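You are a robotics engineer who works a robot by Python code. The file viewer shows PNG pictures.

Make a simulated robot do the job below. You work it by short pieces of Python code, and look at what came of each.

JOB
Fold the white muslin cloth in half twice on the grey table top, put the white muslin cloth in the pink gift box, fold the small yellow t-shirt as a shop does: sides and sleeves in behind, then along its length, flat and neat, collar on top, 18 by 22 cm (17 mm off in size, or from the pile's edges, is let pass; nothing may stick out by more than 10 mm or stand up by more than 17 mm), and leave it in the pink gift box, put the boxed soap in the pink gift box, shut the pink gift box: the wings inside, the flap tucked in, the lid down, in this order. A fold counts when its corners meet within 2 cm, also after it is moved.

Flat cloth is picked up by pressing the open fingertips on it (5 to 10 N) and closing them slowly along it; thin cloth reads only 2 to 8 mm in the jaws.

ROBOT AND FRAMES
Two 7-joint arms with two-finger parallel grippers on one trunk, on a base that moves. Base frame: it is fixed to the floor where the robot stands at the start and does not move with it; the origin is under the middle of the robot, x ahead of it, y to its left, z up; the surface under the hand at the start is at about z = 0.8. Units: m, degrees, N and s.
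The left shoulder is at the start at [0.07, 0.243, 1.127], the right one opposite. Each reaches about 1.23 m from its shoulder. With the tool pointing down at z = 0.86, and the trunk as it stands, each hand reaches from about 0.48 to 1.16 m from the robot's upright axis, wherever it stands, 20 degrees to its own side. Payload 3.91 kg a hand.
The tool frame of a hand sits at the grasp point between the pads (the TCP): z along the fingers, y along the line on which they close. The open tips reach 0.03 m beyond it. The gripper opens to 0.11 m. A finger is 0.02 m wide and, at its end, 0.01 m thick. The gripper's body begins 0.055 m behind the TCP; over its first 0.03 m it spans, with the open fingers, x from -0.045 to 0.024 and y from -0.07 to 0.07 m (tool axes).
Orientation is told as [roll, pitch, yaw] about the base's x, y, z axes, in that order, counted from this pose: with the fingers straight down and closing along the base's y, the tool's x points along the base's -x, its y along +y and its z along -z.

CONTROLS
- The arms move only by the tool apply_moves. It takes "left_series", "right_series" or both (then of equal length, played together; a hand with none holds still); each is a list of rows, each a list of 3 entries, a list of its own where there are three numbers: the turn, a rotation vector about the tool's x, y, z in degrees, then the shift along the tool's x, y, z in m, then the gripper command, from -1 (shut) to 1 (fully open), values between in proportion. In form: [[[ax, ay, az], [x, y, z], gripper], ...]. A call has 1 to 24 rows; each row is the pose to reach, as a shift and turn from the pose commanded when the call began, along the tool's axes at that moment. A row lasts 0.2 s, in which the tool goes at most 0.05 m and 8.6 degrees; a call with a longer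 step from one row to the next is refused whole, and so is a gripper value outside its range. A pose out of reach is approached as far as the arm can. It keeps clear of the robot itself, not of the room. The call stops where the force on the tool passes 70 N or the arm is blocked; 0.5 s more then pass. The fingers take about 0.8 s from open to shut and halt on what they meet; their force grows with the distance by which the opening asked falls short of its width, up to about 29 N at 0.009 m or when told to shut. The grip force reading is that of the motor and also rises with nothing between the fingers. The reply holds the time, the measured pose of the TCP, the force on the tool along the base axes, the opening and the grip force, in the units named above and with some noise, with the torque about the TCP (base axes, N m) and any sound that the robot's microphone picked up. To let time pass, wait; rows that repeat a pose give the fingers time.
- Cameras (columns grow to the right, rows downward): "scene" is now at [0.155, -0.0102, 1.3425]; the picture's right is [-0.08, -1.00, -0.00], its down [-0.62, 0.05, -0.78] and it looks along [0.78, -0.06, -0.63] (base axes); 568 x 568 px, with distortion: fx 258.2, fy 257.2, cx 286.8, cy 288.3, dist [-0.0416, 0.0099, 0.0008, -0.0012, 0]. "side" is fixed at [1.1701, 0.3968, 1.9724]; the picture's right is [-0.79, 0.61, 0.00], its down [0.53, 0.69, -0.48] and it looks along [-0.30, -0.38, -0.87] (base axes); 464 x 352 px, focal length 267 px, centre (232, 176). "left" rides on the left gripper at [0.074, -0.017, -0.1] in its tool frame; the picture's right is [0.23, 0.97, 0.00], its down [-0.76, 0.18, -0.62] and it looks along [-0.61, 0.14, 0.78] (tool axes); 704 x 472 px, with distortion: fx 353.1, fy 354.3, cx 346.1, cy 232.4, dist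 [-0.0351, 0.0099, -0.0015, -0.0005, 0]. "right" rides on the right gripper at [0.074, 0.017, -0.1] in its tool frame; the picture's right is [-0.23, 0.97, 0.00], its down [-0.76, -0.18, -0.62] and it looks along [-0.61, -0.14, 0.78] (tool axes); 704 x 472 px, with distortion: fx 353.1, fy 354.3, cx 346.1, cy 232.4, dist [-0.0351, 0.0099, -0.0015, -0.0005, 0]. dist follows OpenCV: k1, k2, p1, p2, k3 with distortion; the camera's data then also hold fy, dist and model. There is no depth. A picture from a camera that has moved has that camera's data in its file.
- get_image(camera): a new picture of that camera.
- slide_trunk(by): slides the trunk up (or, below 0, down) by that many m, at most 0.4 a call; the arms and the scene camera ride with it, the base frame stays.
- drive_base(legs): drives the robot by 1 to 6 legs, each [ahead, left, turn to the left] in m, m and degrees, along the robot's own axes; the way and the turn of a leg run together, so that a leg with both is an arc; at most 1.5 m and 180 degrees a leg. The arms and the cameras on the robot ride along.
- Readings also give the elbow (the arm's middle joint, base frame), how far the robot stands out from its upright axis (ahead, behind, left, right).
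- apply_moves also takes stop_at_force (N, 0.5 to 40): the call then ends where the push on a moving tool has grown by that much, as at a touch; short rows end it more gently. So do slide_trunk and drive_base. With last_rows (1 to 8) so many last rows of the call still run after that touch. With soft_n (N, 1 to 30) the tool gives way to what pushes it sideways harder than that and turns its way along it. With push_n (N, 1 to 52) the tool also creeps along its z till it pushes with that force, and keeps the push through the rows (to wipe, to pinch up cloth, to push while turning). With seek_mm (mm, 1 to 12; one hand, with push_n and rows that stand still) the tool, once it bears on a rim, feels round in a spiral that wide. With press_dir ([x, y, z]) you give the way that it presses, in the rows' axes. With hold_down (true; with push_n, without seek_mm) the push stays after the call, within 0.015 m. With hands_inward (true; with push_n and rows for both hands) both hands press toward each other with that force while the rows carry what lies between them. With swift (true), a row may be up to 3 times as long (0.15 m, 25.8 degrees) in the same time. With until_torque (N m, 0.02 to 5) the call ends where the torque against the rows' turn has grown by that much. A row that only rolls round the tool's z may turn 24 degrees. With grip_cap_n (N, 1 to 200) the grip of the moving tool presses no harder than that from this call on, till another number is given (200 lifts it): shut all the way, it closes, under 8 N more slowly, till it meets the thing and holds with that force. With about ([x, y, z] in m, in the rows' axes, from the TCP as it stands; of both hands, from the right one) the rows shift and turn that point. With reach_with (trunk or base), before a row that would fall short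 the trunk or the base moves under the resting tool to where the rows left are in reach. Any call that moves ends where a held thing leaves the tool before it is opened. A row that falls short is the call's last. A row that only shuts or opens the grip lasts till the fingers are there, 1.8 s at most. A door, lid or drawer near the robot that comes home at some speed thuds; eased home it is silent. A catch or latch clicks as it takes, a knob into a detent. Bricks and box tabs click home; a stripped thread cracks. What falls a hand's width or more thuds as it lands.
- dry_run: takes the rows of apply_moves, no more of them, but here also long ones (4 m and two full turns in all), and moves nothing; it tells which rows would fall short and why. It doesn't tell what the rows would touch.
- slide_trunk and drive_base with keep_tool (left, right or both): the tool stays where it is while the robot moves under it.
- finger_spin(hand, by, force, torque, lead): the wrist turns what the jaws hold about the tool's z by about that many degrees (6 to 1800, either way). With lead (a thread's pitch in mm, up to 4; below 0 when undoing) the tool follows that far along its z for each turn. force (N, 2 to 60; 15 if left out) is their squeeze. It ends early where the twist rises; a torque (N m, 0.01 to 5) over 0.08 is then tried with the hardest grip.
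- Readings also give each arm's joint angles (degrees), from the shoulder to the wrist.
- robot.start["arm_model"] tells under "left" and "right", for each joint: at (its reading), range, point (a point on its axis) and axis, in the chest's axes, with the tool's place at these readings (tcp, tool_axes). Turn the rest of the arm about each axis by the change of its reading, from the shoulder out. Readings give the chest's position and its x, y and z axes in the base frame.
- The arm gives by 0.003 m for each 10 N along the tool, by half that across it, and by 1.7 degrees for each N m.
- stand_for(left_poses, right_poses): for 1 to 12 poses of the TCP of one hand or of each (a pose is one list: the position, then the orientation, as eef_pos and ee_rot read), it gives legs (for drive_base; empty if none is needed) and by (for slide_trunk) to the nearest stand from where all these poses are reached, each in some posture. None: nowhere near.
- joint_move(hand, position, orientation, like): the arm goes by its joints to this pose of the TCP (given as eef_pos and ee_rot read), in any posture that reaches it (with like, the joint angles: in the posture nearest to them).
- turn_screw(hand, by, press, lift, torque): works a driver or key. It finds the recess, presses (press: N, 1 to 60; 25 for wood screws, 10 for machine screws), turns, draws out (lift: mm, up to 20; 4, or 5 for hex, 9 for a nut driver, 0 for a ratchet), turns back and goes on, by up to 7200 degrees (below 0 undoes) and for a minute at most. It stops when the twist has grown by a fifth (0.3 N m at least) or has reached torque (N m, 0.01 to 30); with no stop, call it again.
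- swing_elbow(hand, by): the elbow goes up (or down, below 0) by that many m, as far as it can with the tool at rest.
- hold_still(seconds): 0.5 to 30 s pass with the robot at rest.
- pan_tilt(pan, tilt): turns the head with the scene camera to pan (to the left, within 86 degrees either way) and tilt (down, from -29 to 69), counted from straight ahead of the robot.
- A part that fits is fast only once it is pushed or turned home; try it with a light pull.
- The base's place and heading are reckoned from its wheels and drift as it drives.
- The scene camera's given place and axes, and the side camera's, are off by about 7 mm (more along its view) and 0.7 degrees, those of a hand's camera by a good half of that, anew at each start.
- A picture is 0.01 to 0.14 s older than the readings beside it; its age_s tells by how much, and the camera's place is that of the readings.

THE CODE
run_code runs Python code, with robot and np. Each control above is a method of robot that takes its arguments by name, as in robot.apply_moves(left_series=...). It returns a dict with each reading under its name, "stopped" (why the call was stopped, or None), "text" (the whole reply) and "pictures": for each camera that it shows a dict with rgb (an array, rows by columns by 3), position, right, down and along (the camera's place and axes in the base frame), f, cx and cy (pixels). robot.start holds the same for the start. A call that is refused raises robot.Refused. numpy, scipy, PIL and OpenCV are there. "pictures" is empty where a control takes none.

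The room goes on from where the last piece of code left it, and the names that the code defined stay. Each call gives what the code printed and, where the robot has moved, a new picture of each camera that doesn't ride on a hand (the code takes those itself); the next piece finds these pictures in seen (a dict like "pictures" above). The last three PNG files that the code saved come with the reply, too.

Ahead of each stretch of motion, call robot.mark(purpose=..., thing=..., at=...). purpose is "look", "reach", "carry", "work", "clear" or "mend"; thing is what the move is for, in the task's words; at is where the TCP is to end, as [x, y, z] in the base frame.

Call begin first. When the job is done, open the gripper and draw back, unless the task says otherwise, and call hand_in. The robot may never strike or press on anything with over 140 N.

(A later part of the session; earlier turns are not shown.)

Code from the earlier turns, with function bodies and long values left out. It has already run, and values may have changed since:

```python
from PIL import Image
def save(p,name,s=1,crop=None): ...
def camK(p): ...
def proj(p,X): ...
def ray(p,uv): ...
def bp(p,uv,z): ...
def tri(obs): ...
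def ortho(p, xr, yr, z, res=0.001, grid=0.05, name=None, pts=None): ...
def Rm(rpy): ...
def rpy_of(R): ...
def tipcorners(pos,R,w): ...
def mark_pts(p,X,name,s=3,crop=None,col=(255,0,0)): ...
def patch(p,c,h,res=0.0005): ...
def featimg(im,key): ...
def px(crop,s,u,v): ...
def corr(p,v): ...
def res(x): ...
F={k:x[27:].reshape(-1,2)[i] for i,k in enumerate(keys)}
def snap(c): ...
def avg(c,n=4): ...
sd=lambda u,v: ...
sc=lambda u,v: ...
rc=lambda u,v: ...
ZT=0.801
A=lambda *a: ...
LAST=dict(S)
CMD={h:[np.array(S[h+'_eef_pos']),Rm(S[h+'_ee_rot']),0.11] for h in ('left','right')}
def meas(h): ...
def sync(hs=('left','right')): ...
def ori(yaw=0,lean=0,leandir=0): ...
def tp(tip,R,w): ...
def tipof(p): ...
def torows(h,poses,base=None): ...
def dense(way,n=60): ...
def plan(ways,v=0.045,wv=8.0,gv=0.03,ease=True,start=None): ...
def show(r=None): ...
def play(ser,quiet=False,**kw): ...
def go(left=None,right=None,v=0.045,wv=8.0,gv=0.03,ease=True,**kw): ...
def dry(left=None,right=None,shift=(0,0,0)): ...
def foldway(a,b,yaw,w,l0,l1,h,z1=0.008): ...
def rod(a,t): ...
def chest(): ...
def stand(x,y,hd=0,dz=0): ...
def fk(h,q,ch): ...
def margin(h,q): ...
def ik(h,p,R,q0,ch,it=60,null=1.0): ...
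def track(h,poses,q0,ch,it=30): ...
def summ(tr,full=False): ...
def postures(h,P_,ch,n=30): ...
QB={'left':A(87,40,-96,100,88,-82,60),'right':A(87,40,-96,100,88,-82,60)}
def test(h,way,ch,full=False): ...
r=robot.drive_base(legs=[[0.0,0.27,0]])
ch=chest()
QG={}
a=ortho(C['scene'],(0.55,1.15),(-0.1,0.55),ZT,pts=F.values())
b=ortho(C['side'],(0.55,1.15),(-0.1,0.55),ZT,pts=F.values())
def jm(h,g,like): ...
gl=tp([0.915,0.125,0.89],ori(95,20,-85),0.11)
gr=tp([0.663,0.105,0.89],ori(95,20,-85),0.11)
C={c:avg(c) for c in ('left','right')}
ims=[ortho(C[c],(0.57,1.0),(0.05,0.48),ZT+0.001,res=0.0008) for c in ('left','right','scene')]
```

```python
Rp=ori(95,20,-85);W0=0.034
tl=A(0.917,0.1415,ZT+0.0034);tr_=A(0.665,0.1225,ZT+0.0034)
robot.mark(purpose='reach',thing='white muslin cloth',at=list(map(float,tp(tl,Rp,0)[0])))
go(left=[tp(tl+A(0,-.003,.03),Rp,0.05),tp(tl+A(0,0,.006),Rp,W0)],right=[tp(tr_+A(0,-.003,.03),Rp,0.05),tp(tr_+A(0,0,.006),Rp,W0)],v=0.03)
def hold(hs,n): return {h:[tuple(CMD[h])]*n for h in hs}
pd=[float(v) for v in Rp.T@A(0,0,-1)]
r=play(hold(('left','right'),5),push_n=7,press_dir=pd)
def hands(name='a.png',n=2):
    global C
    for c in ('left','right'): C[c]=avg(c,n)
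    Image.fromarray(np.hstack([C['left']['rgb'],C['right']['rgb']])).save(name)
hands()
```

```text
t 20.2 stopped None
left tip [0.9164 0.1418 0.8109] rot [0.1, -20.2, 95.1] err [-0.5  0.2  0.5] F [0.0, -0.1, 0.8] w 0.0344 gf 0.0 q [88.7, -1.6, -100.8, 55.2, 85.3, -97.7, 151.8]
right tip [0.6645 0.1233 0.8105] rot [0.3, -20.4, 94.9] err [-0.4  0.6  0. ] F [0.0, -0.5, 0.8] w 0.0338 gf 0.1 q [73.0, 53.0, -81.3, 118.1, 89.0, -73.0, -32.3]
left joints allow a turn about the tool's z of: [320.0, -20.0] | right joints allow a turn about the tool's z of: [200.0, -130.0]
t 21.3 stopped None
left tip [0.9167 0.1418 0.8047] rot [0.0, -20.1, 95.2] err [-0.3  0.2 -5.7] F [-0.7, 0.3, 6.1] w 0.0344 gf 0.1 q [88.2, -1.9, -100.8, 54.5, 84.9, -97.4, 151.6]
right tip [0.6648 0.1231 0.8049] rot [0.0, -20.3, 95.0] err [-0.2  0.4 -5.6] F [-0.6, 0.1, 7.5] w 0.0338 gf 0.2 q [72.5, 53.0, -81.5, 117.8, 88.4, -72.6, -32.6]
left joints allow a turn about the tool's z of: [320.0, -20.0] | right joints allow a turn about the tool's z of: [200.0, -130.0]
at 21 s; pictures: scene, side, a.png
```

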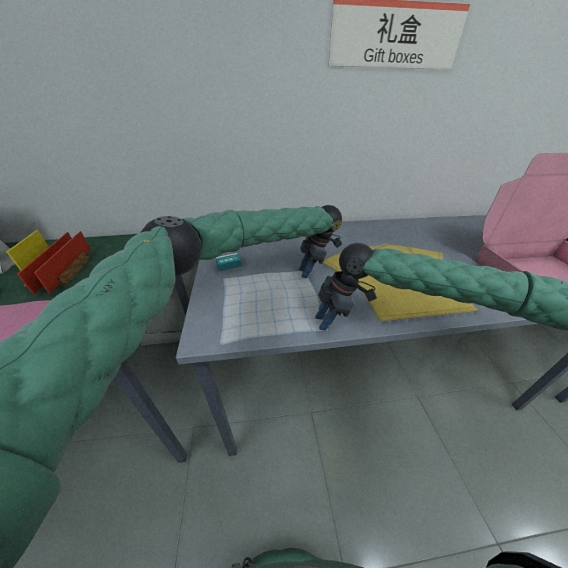

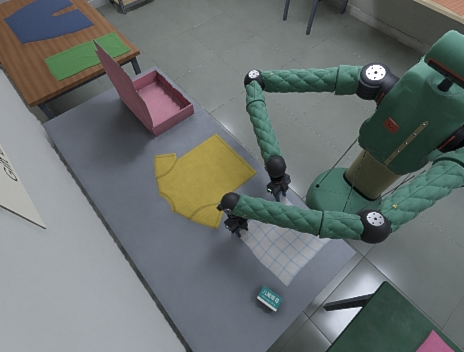

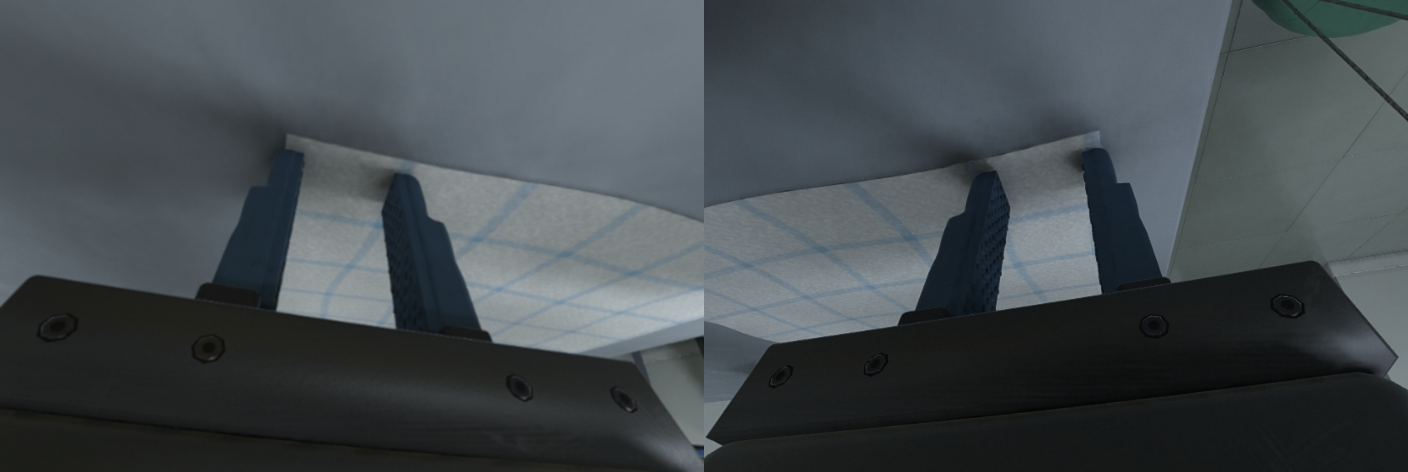

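```python
sync()
def pinch(sgn,n=8,push=7,wend=0.0,extra=2,**kw):
    """sgn[h]: base-frame unit vector toward the finger that stays still (or zero)"""
    ser={}
    for h,d in sgn.items():
        p,R,w=CMD[h];d=np.array(d,float)
        o=[(p+d*(w-max(wi,0.003))/2,R,wi) for wi in np.linspace(w,wend,n+1)[1:]]
        ser[h]=o+[o[-1]]*extra
    R=CMD[list(sgn)[0]][1]
    r=play(ser,push_n=push,**kw);sync(list(sgn));return r
ex=A(np.cos(np.radians(5)),np.sin(np.radians(5)),0)
robot.mark(purpose='work',thing='white muslin cloth',at=list(map(float,CMD['left'][0]-ex*0.015)))
pinch({'left':-ex,'right':ex},press_dir=pd)
hands()
```

```text
t 28.3 stopped None
left tip [0.9012 0.1395 0.8047] rot [0.1, -20.2, 95.0] err [ 0.  -0.9  0. ] F [-1.2, -0.5, 6.7] w 0.0028 gf 5.4 q [88.2, -0.8, -100.4, 57.9, 84.8, -97.9, 153.8]
right tip [0.6812 0.1235 0.8048] rot [-0.4, -20.2, 95.2] err [ 0.8 -0.9  0. ] F [1.1, 0.7, 6.6] w 0.0032 gf 4.1 q [72.6, 52.0, -81.1, 115.8, 88.5, -72.9, -33.8]
left joints allow a turn about the tool's z of: [320.0, -20.0] | right joints allow a turn about the tool's z of: [200.0, -130.0]
at 28 s; pictures: scene, side, a.png
```

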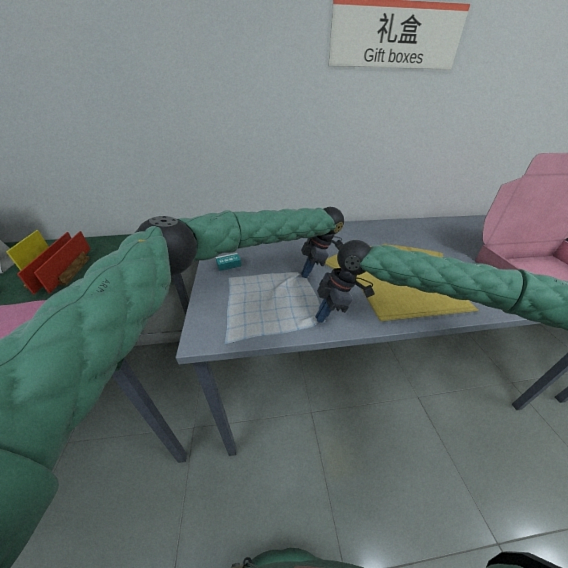

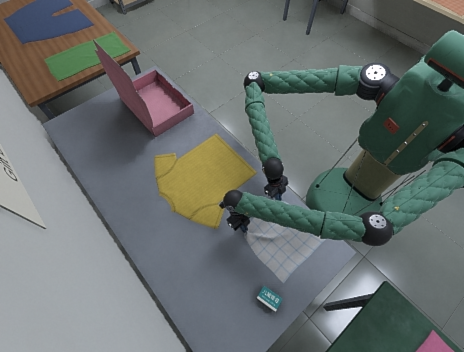

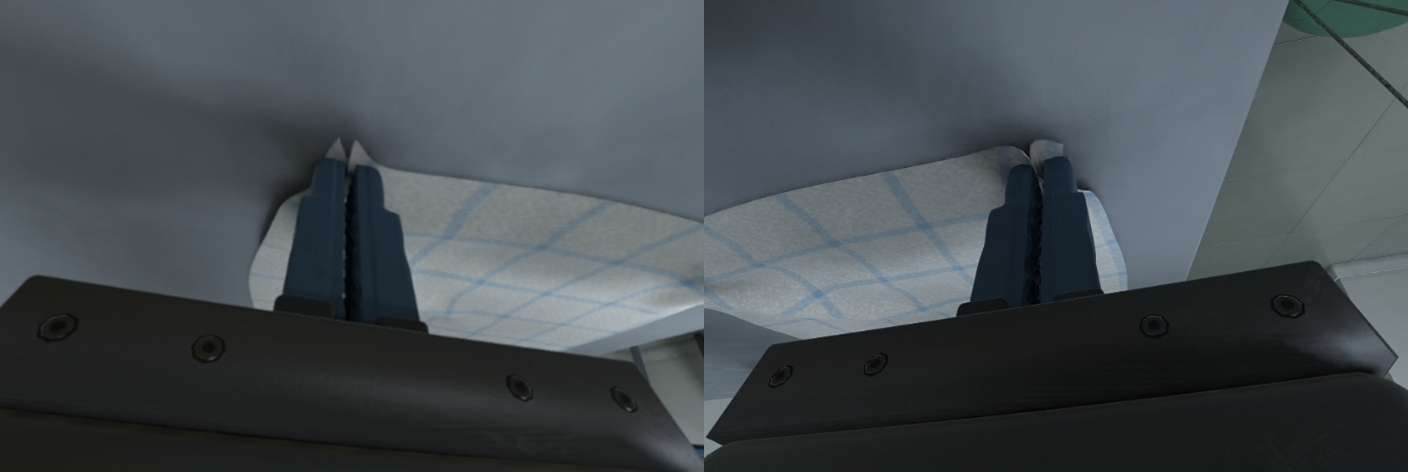

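```python
def top(xr,yr,z=None,name='a.png',res=0.0007,cs=('scene','side'),pts=None,n=3):
    ims=[]
    for c in cs:
        C[c]=avg(c,n);ims.append(ortho(C[c],xr,yr,ZT+0.002 if z is None else z,res=res,pts=pts))
    Image.fromarray(np.hstack(ims)).save(name)
top((0.55,1.0),(0.0,0.48))
mark_pts(C['scene'],None,'b.png',7,(210,240,370,360))
```

```text
at 28 s; pictures: a.png, b.png
```

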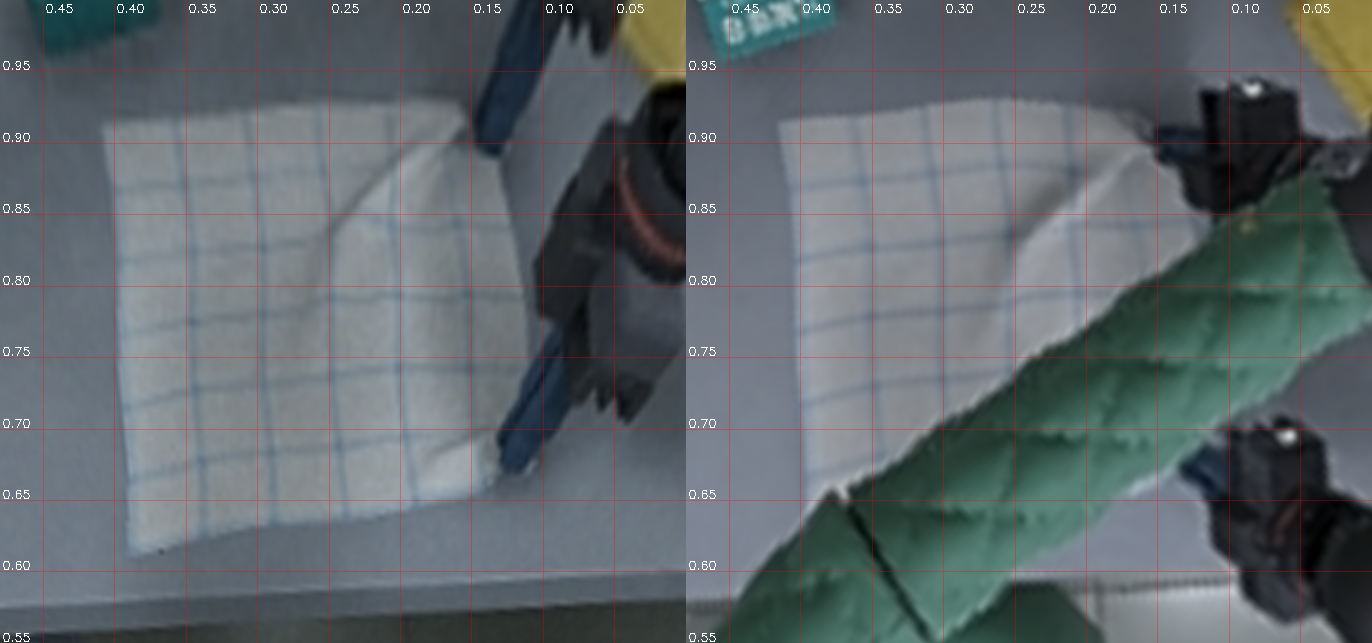

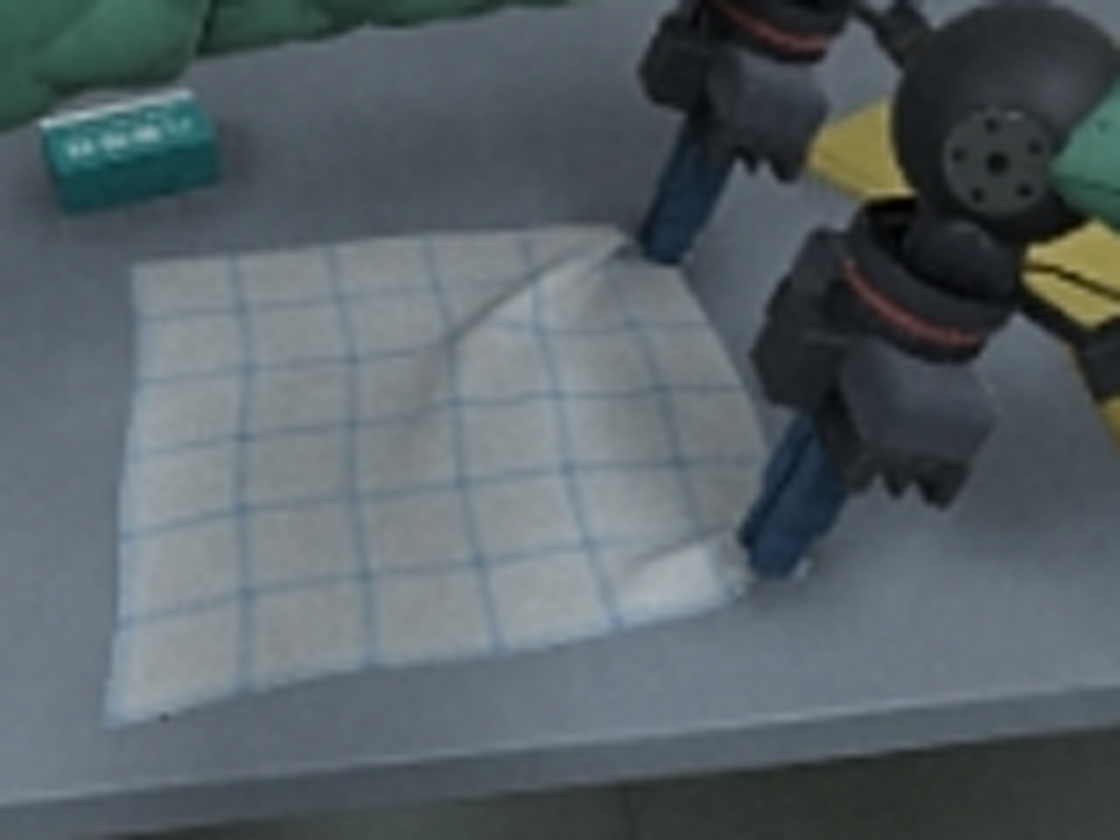

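```python
def arc(h,end,yaw,l0,l1,az,H,ss=(.2,.5,.8),hh=(.52,1,.55),w=0.0):
    a=tipof(CMD[h]);end=np.array(end,float)
    return [tp([*(a+(end-a)*s)[:2],ZT+0.005+H*k],ori(yaw,l0+(l1-l0)*s,az),w) for s,k in zip(ss,hh)]
eL=A(0.874,0.394,ZT+.01);eR=A(0.653,0.378,ZT+.01)
wl=arc('left',eL,95,-20,50,95,0.115,(.2,.5,.75,.88),(.52,1,.66,.32));wr=arc('right',eR,95,-20,50,95,0.115,(.2,.5,.75,.88),(.52,1,.66,.32))
print(dry(wl+[tp(eL,ori(95,50,95),0)],wr+[tp(eR,ori(95,50,95),0)]))
```

```text
every row is in reach
at 28 s; pictures: scene, side
```

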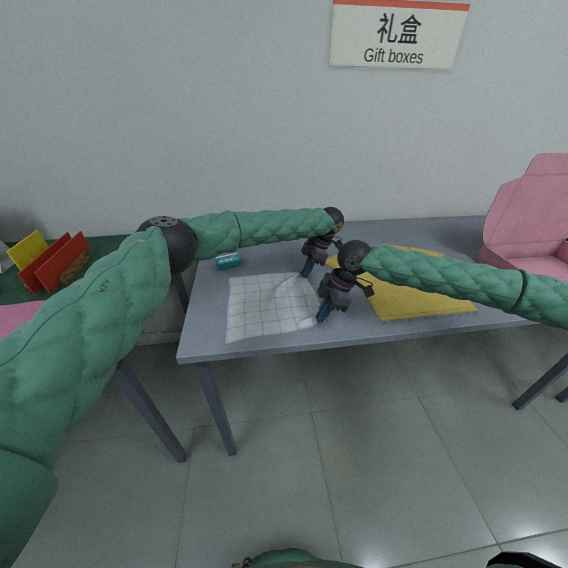

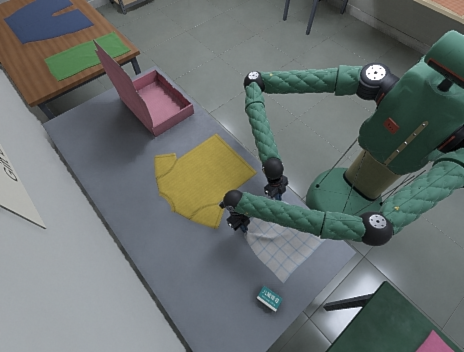

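```python
robot.mark(purpose='work',thing='white muslin cloth',at=list(map(float,tp(eL,ori(95,50,95),0)[0])))
go(left=wl,right=wr,v=0.025,wv=6)
top((0.55,1.0),(0.05,0.53))
mark_pts(C['scene'],None,'b.png',7,(180,240,340,360));hands('c.png')
```

```text
t 31.9 stopped None
left tip [0.8769 0.3664 0.8392] rot [0.0, 41.7, 94.8] err [-0.3  3.  -3.6] F [-2.0, -1.0, -0.5] w 0.0028 gf 5.3 q [70.8, 41.2, -73.7, 89.4, 103.8, -61.5, 133.8]
right tip [0.657  0.3493 0.8393] rot [0.3, 41.7, 95.3] err [ 0.7  1.9 -3.5] F [2.6, 0.4, -0.9] w 0.0016 gf 28.9 q [105.2, 0.6, -118.9, 97.9, 99.2, -101.7, -4.4]
left joints allow a turn about the tool's z of: [300.0, -40.0] | right joints allow a turn about the tool's z of: [180.0, -160.0]
at 32 s; pictures: scene, side, a.png, b.png, c.png
```

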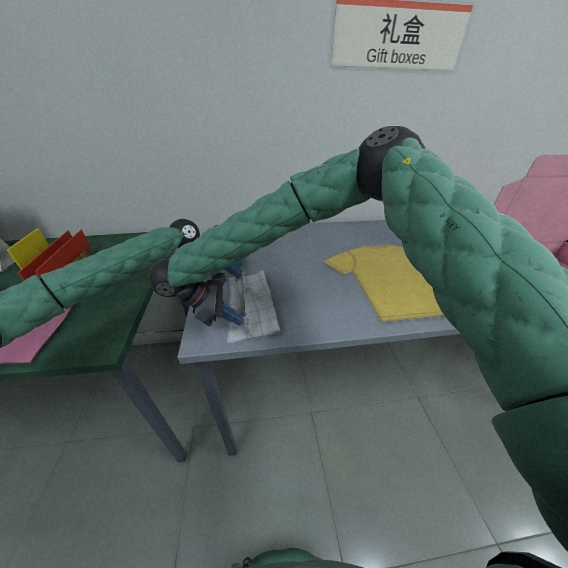

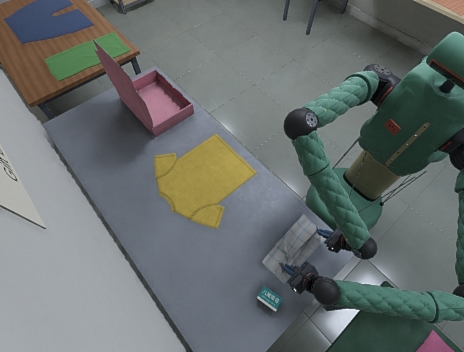

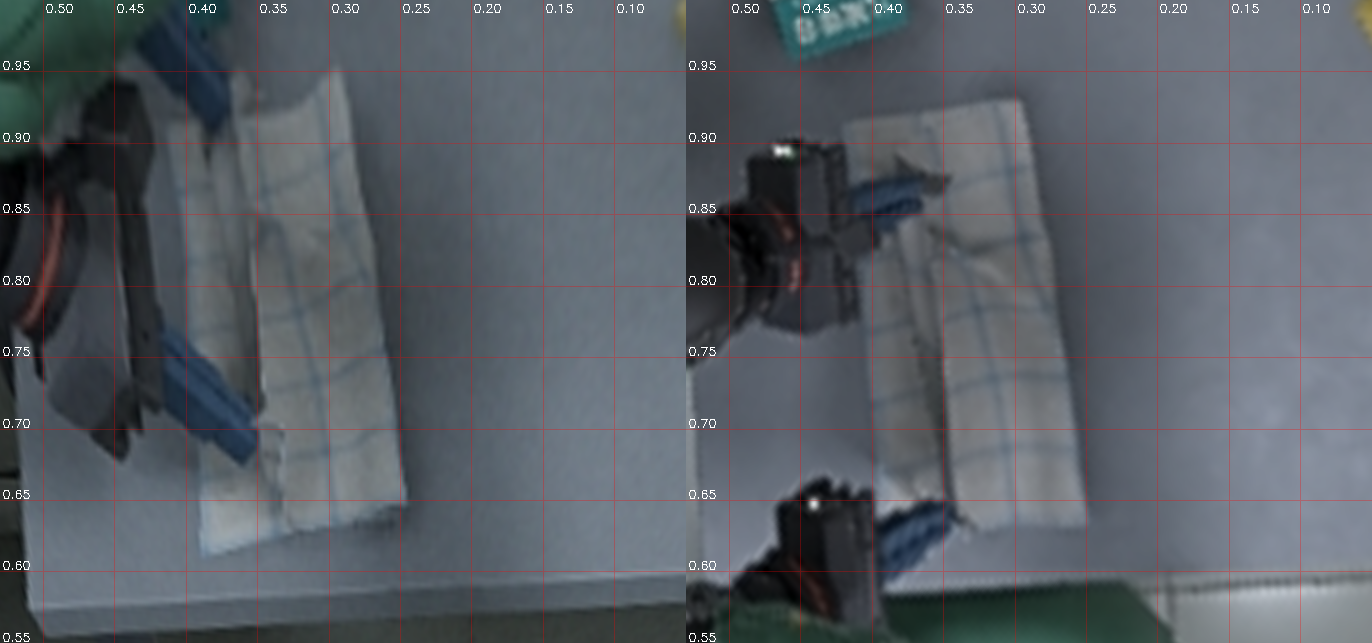

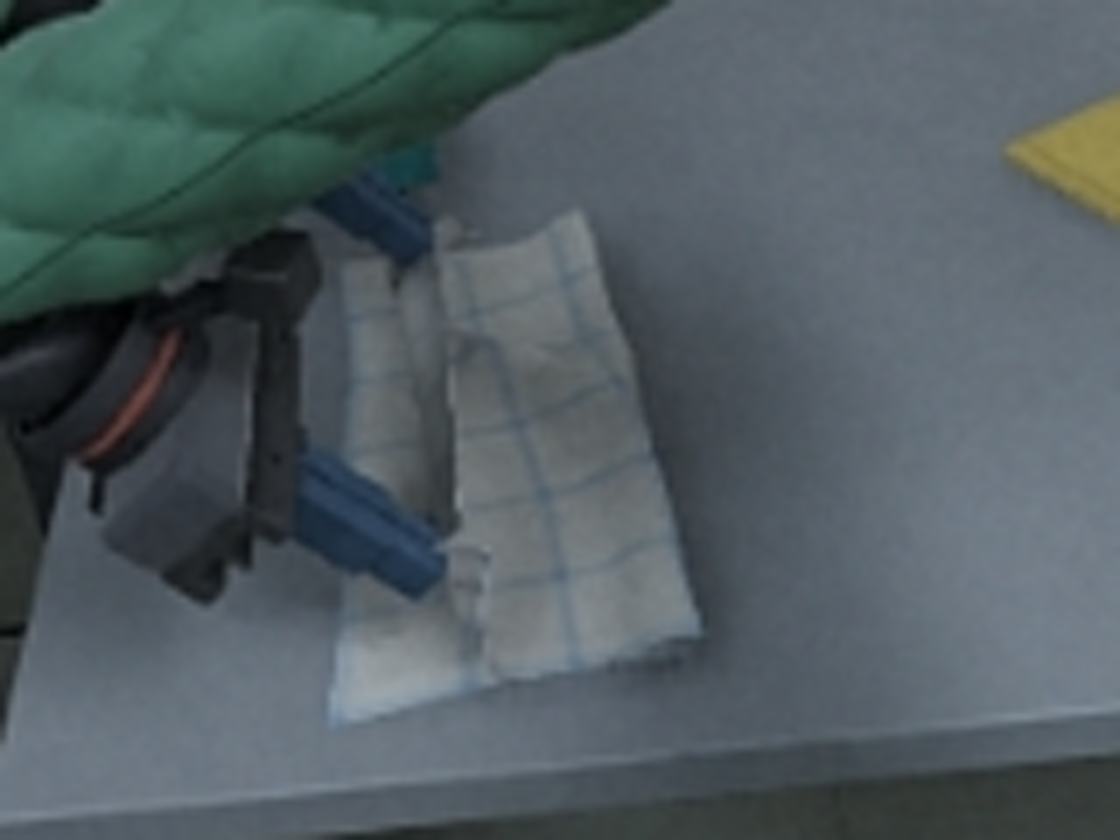

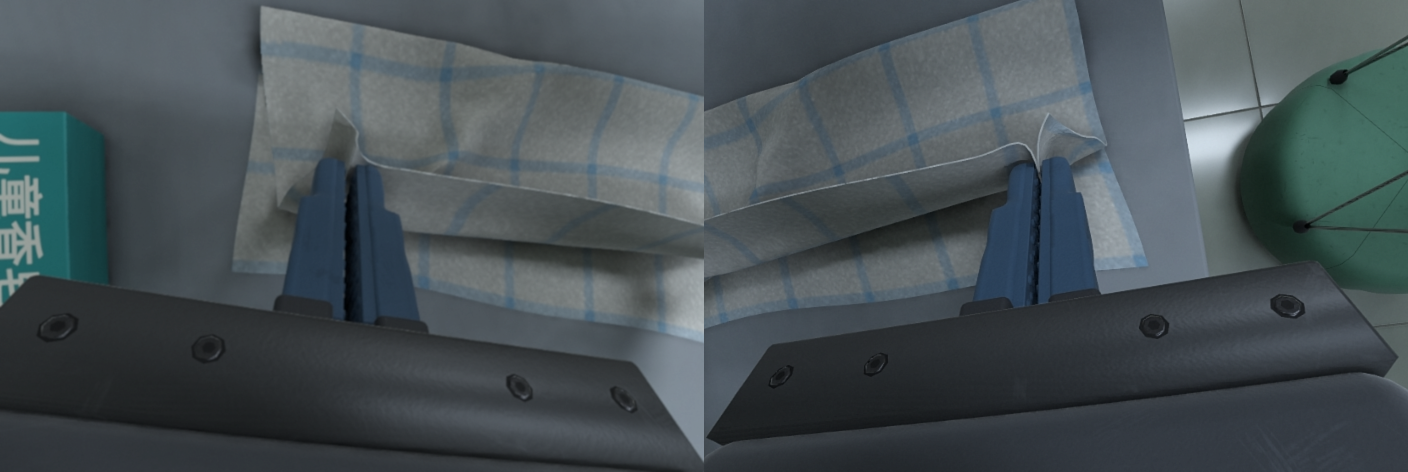

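```python
ims=[ortho(C[c],(0.58,0.96),(0.2,0.46),ZT+0.004,res=0.0005,grid=0.02) for c in ('left','right')]
Image.fromarray(np.hstack(ims)).save('a.png')
for n,o in {'foldfar':[(C['left'],(262,8)),(C['scene'],px((180,240),7,578,210))],'foldnear':[(C['right'],(1073-704,-2)),(C['scene'],px((180,240),7,703,633))],
  'FL':[(C['left'],(232,271)),(C['scene'],px((180,240),7,343,260))],'NL':[(C['right'],(1147-704,267)),(C['scene'],px((180,240),7,331,724))]}.items(): print(n,*tri(o))
mark_pts(C['left'],None,'b.png',3,(200,0,600,340));mark_pts(C['right'],None,'c.png',3,(80,0,480,340))
```

```text
foldfar [0.9356774  0.29307425 0.81382666] [0.0, 0.0]
foldnear [0.63979785 0.24691201 0.80883813] [0.0029, 0.0029]
FL [0.91747421 0.41552193 0.8010648 ] [0.0017, 0.0017]
NL [0.61356462 0.39018408 0.8005599 ] [0.0011, 0.0011]
at 32 s; pictures: a.png, b.png, c.png
```

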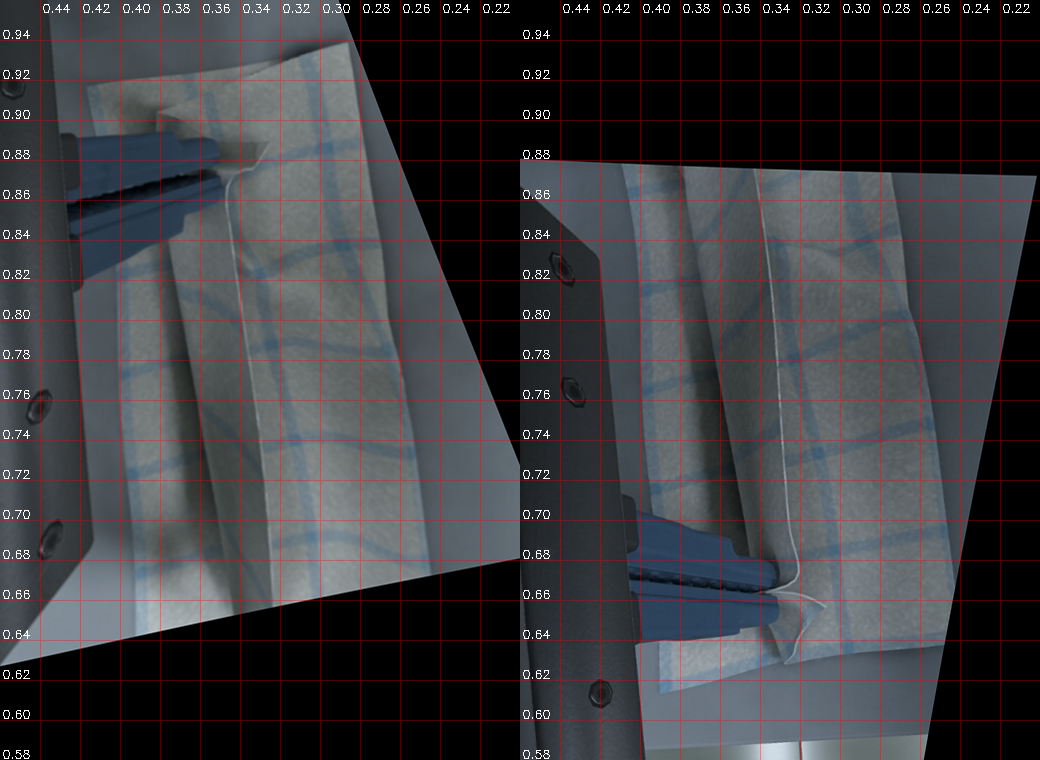

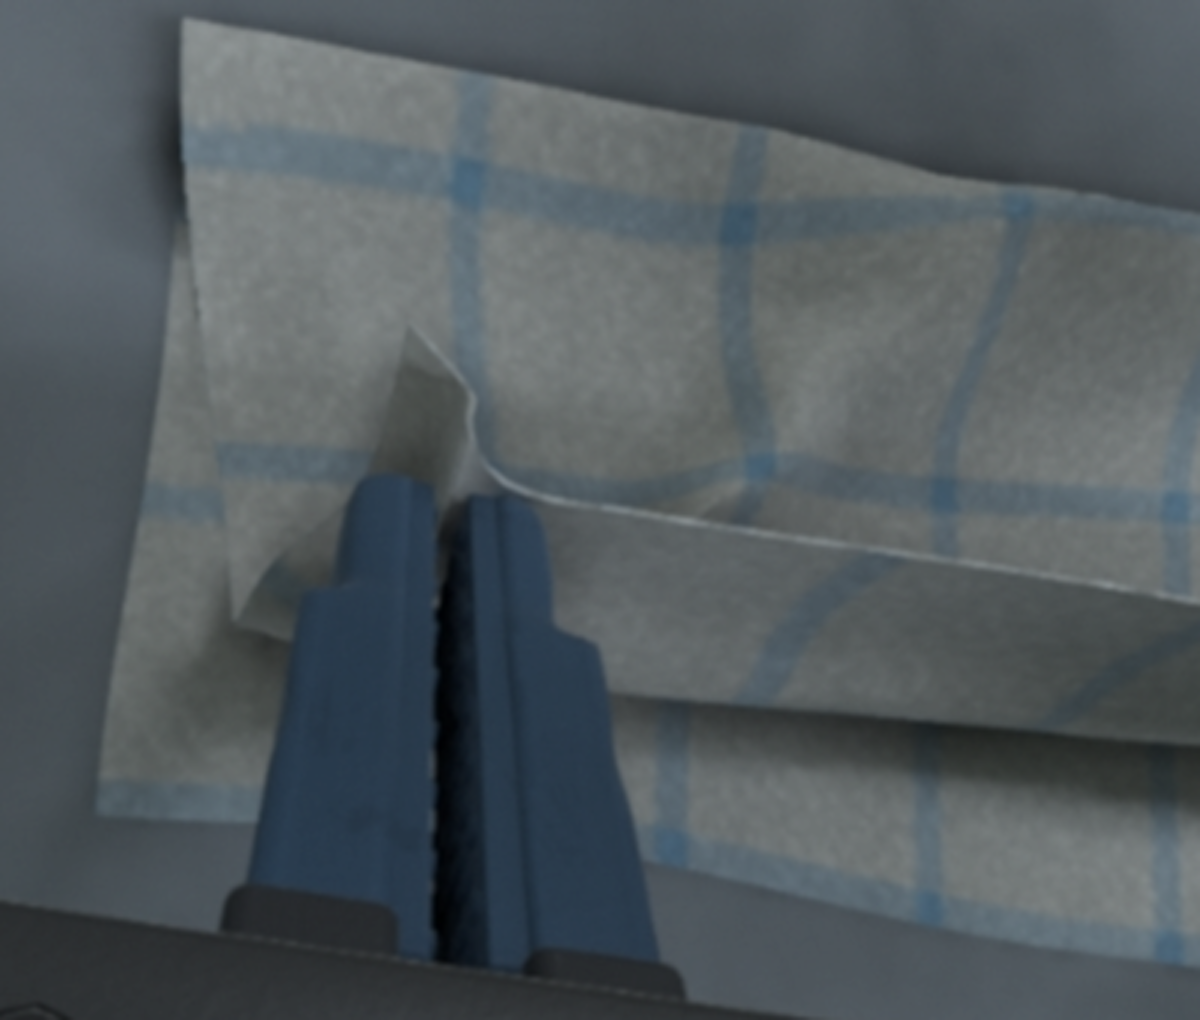

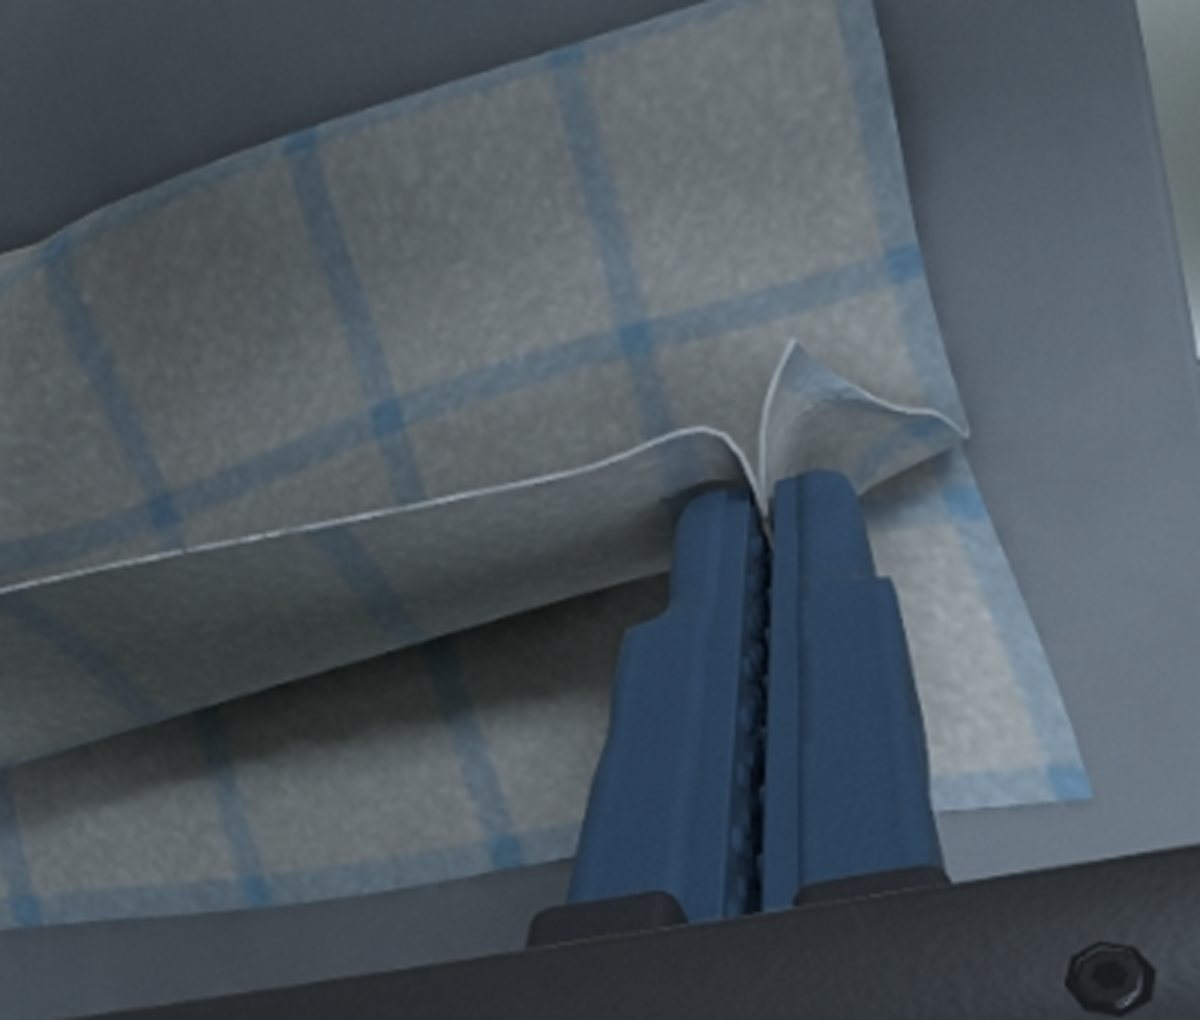

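```python
robot.mark(purpose='mend',thing='white muslin cloth',at=[0.882,0.275,0.95])
go(left=[tp([0.879,0.315,0.885],ori(95,38,95),0),tp([0.882,0.258,0.922],ori(95,35,95),0)],right=[tp([0.660,0.305,0.882],ori(95,38,95),0),tp([0.664,0.255,0.920],ori(95,35,95),0)],v=0.025)
top((0.55,1.0),(0.1,0.53))
mark_pts(C['scene'],None,'b.png',7,(180,220,340,360));hands('c.png')
```

```text
t 34.6 stopped None
left tip [0.8815 0.2585 0.9183] rot [0.2, 35.3, 94.8] err [-0.3  0.7 -3.8] F [0.0, -0.5, -0.4] w 0.0022 gf 3.2 q [79.7, 31.8, -76.6, 88.1, 99.2, -67.1, 146.6]
right tip [0.6644 0.2547 0.9164] rot [0.5, 35.3, 95.2] err [ 0.6 -0.1 -3.7] F [0.8, 0.3, -0.8] w 0.0016 gf 29.4 q [111.4, 14.2, -116.0, 107.9, 99.5, -99.9, -8.4]
left joints allow a turn about the tool's z of: [310.0, -30.0] | right joints allow a turn about the tool's z of: [190.0, -160.0]
at 35 s; pictures: scene, side, a.png, b.png, c.png
```

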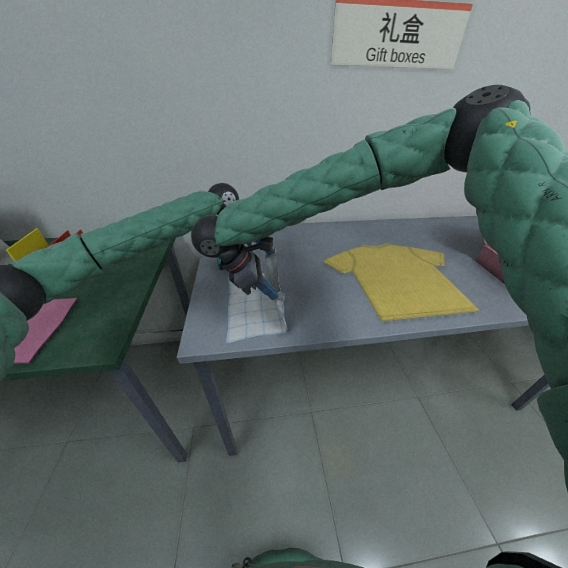

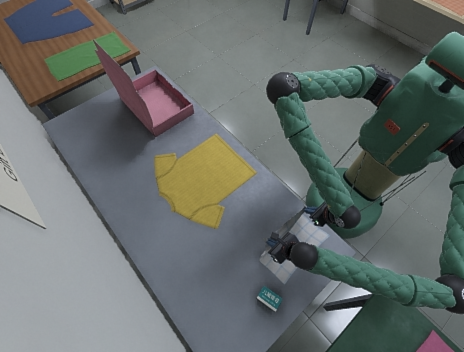

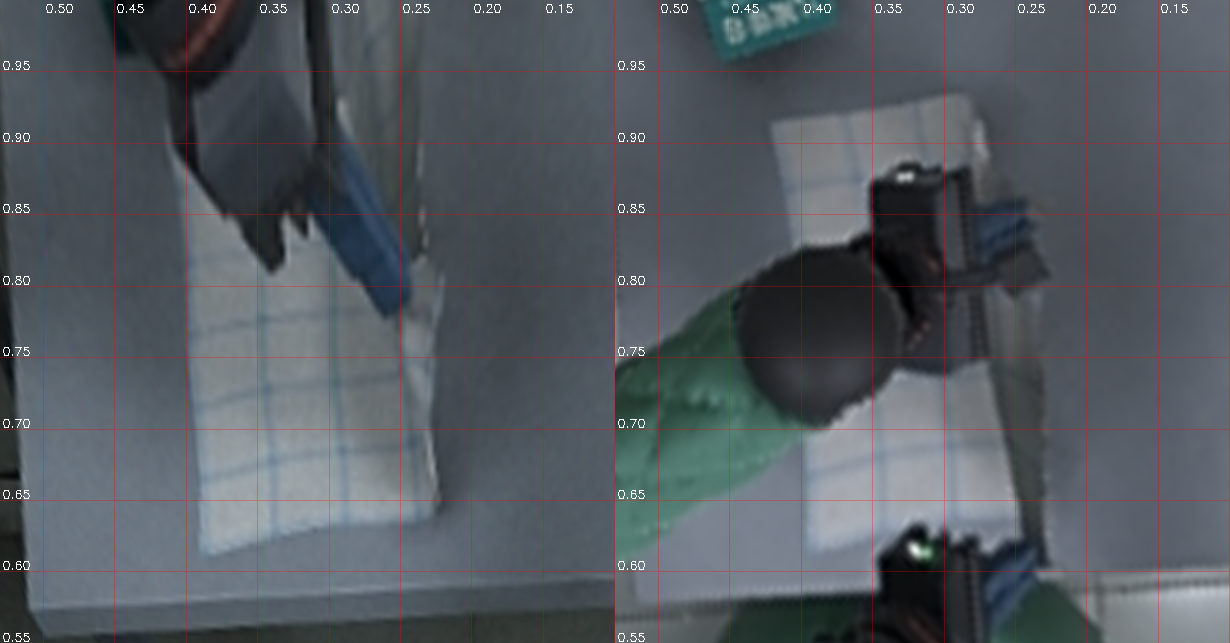

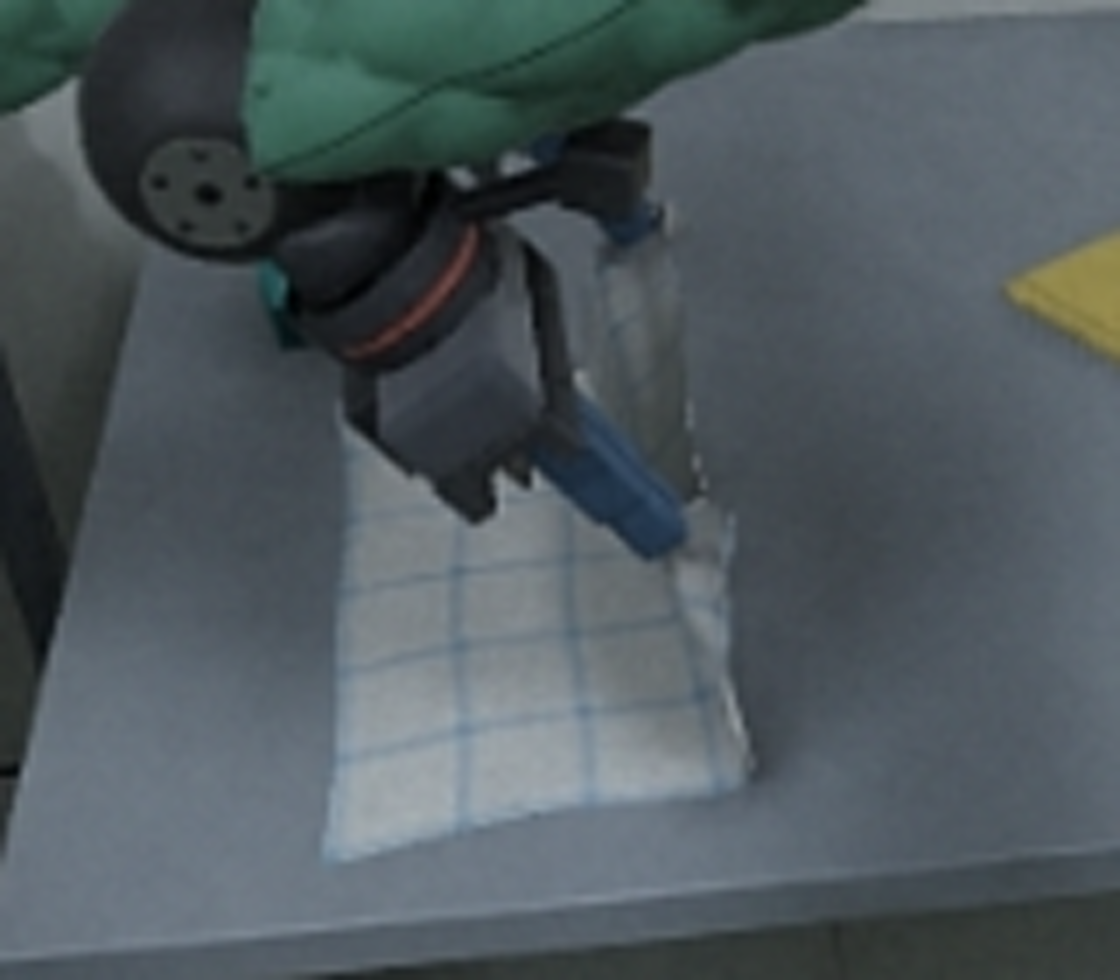

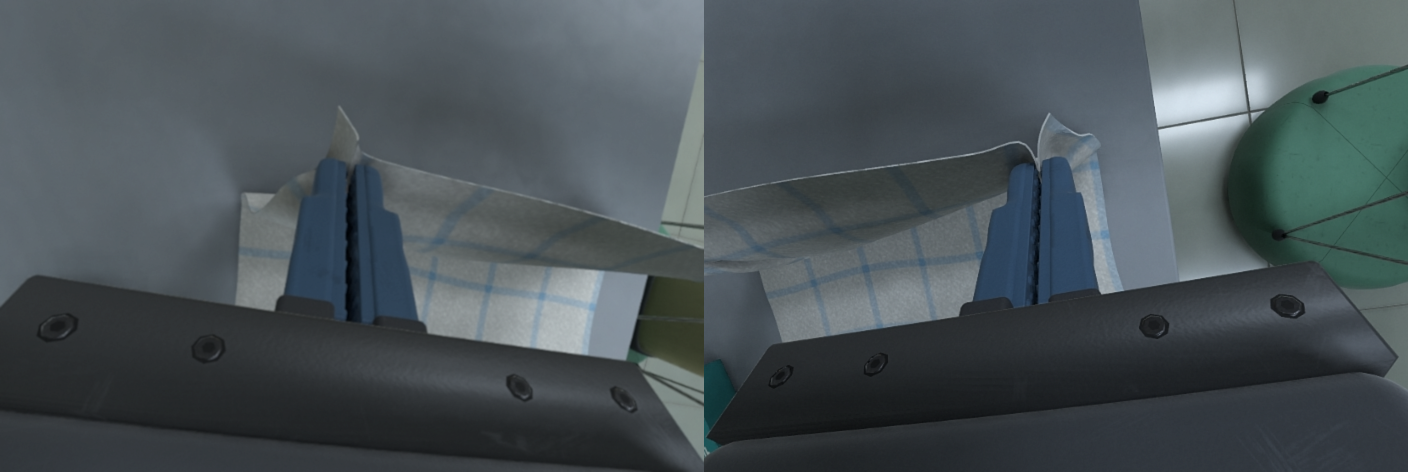

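```python
go(left=[tp([0.883,0.235,0.942],ori(95,35,95),0)],right=[tp([0.665,0.250,0.930],ori(95,35,95),0)],v=0.02)
top((0.55,1.0),(0.1,0.53));hands('c.png')
```

```text
t 35.6 stopped None
left tip [0.8829 0.2364 0.9383] rot [0.2, 35.3, 94.9] err [-0.   1.6 -3.8] F [-0.2, -0.1, -0.8] w 0.0022 gf 3.8 q [80.9, 29.8, -76.2, 87.2, 99.0, -67.9, 148.3]
right tip [0.6651 0.2505 0.9266] rot [0.5, 35.3, 95.2] err [ 0.3  0.7 -3.5] F [0.9, -0.4, -1.0] w 0.0016 gf 28.9 q [112.0, 14.8, -115.6, 108.2, 99.8, -100.5, -8.9]
left joints allow a turn about the tool's z of: [320.0, -20.0] | right joints allow a turn about the tool's z of: [190.0, -160.0]
at 36 s; pictures: scene, side, a.png, c.png
```

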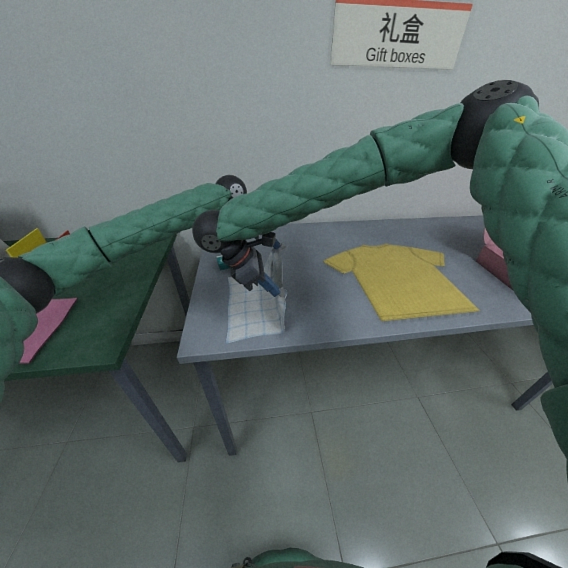

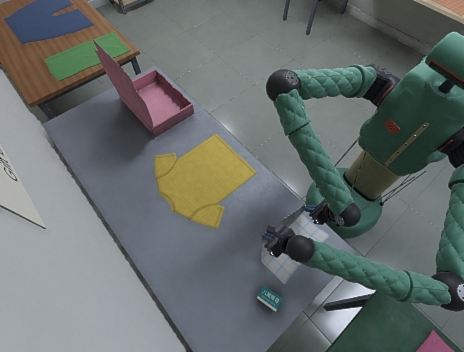

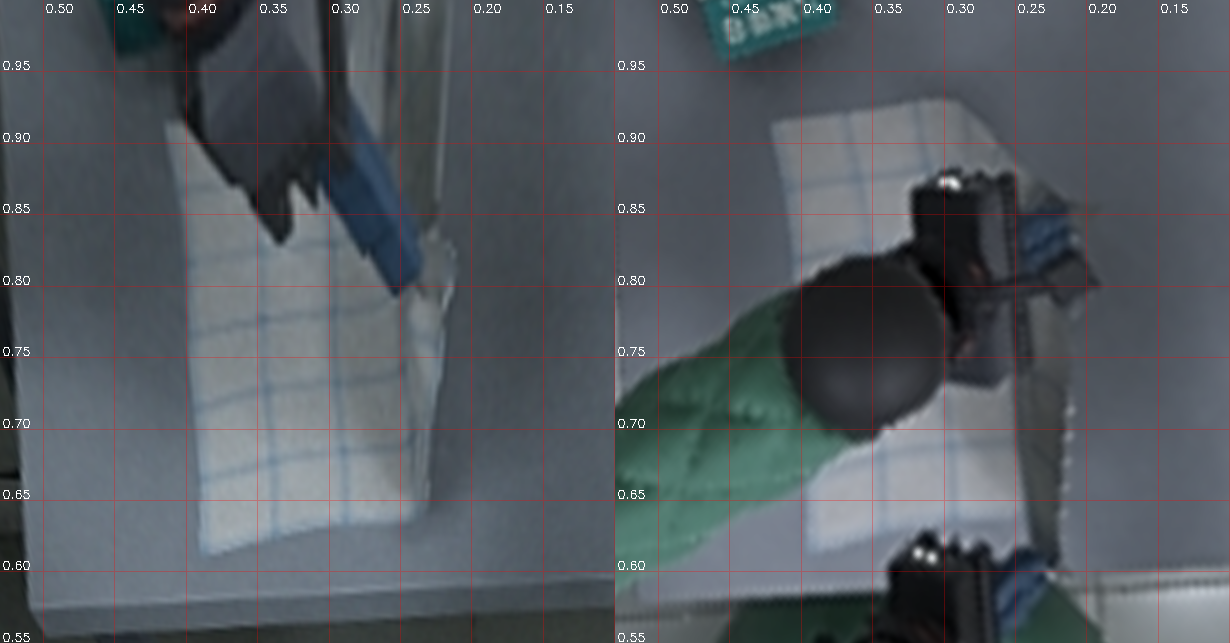

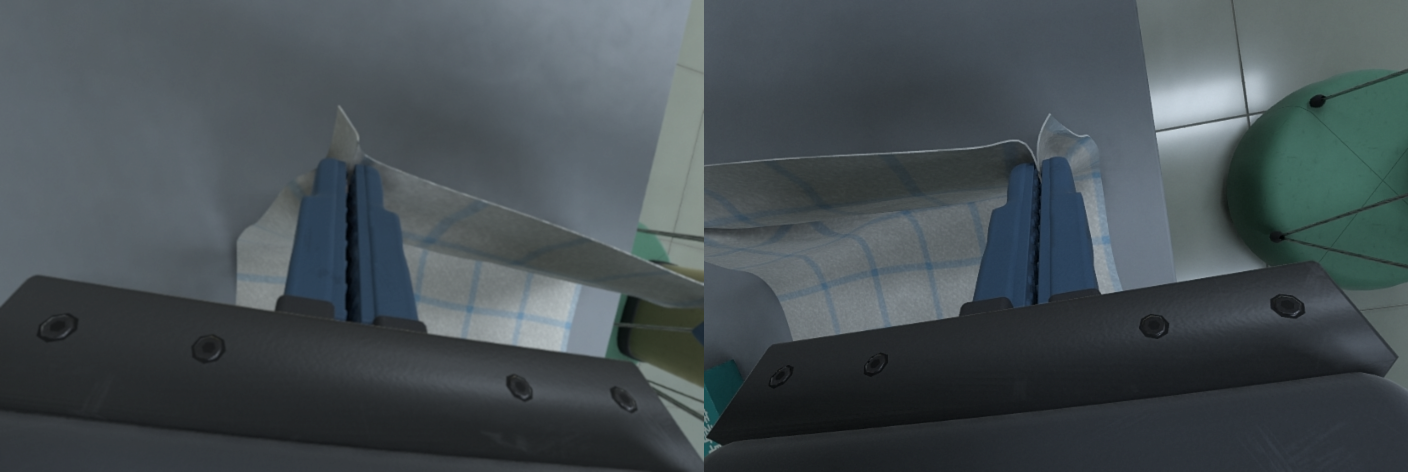

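```python
sync()
robot.mark(purpose='work',thing='white muslin cloth',at=[0.875,0.365,0.85])
go(left=[tp([0.882,0.256,0.903],ori(95,38,95),0),tp([0.879,0.298,0.863],ori(95,45,95),0),tp([0.877,0.335,0.833],ori(95,52,95),0)],
   right=[tp([0.662,0.265,0.903],ori(95,38,95),0),tp([0.659,0.300,0.868],ori(95,45,95),0),tp([0.657,0.334,0.837],ori(95,52,95),0)],v=0.02)
hands('c.png')
ims=[ortho(C[c],(0.58,0.96),(0.2,0.46),ZT+0.004,res=0.0005,grid=0.02) for c in ('left','right')]
Image.fromarray(np.hstack(ims)).save('a.png')
mark_pts(avg('scene'),None,'b.png',7,(180,240,340,360))
```

```text
t 38.2 stopped None
left tip [0.8766 0.3341 0.8332] rot [-0.4, 52.0, 94.7] err [-0.4 -1.   0.2] F [-1.6, -0.9, 0.4] w 0.0028 gf 5.3 q [65.1, 39.7, -68.7, 89.0, 108.0, -55.9, 129.1]
right tip [0.6573 0.3331 0.8374] rot [-0.2, 52.0, 94.9] err [ 0.3 -1.   0.4] F [2.1, -0.2, -1.5] w 0.0016 gf 29.5 q [108.0, -4.2, -125.4, 96.3, 102.2, -104.7, -4.6]
left joints allow a turn about the tool's z of: [300.0, -70.0] | right joints allow a turn about the tool's z of: [180.0, -160.0]
at 38 s; pictures: scene, side, c.png, a.png, b.png
```

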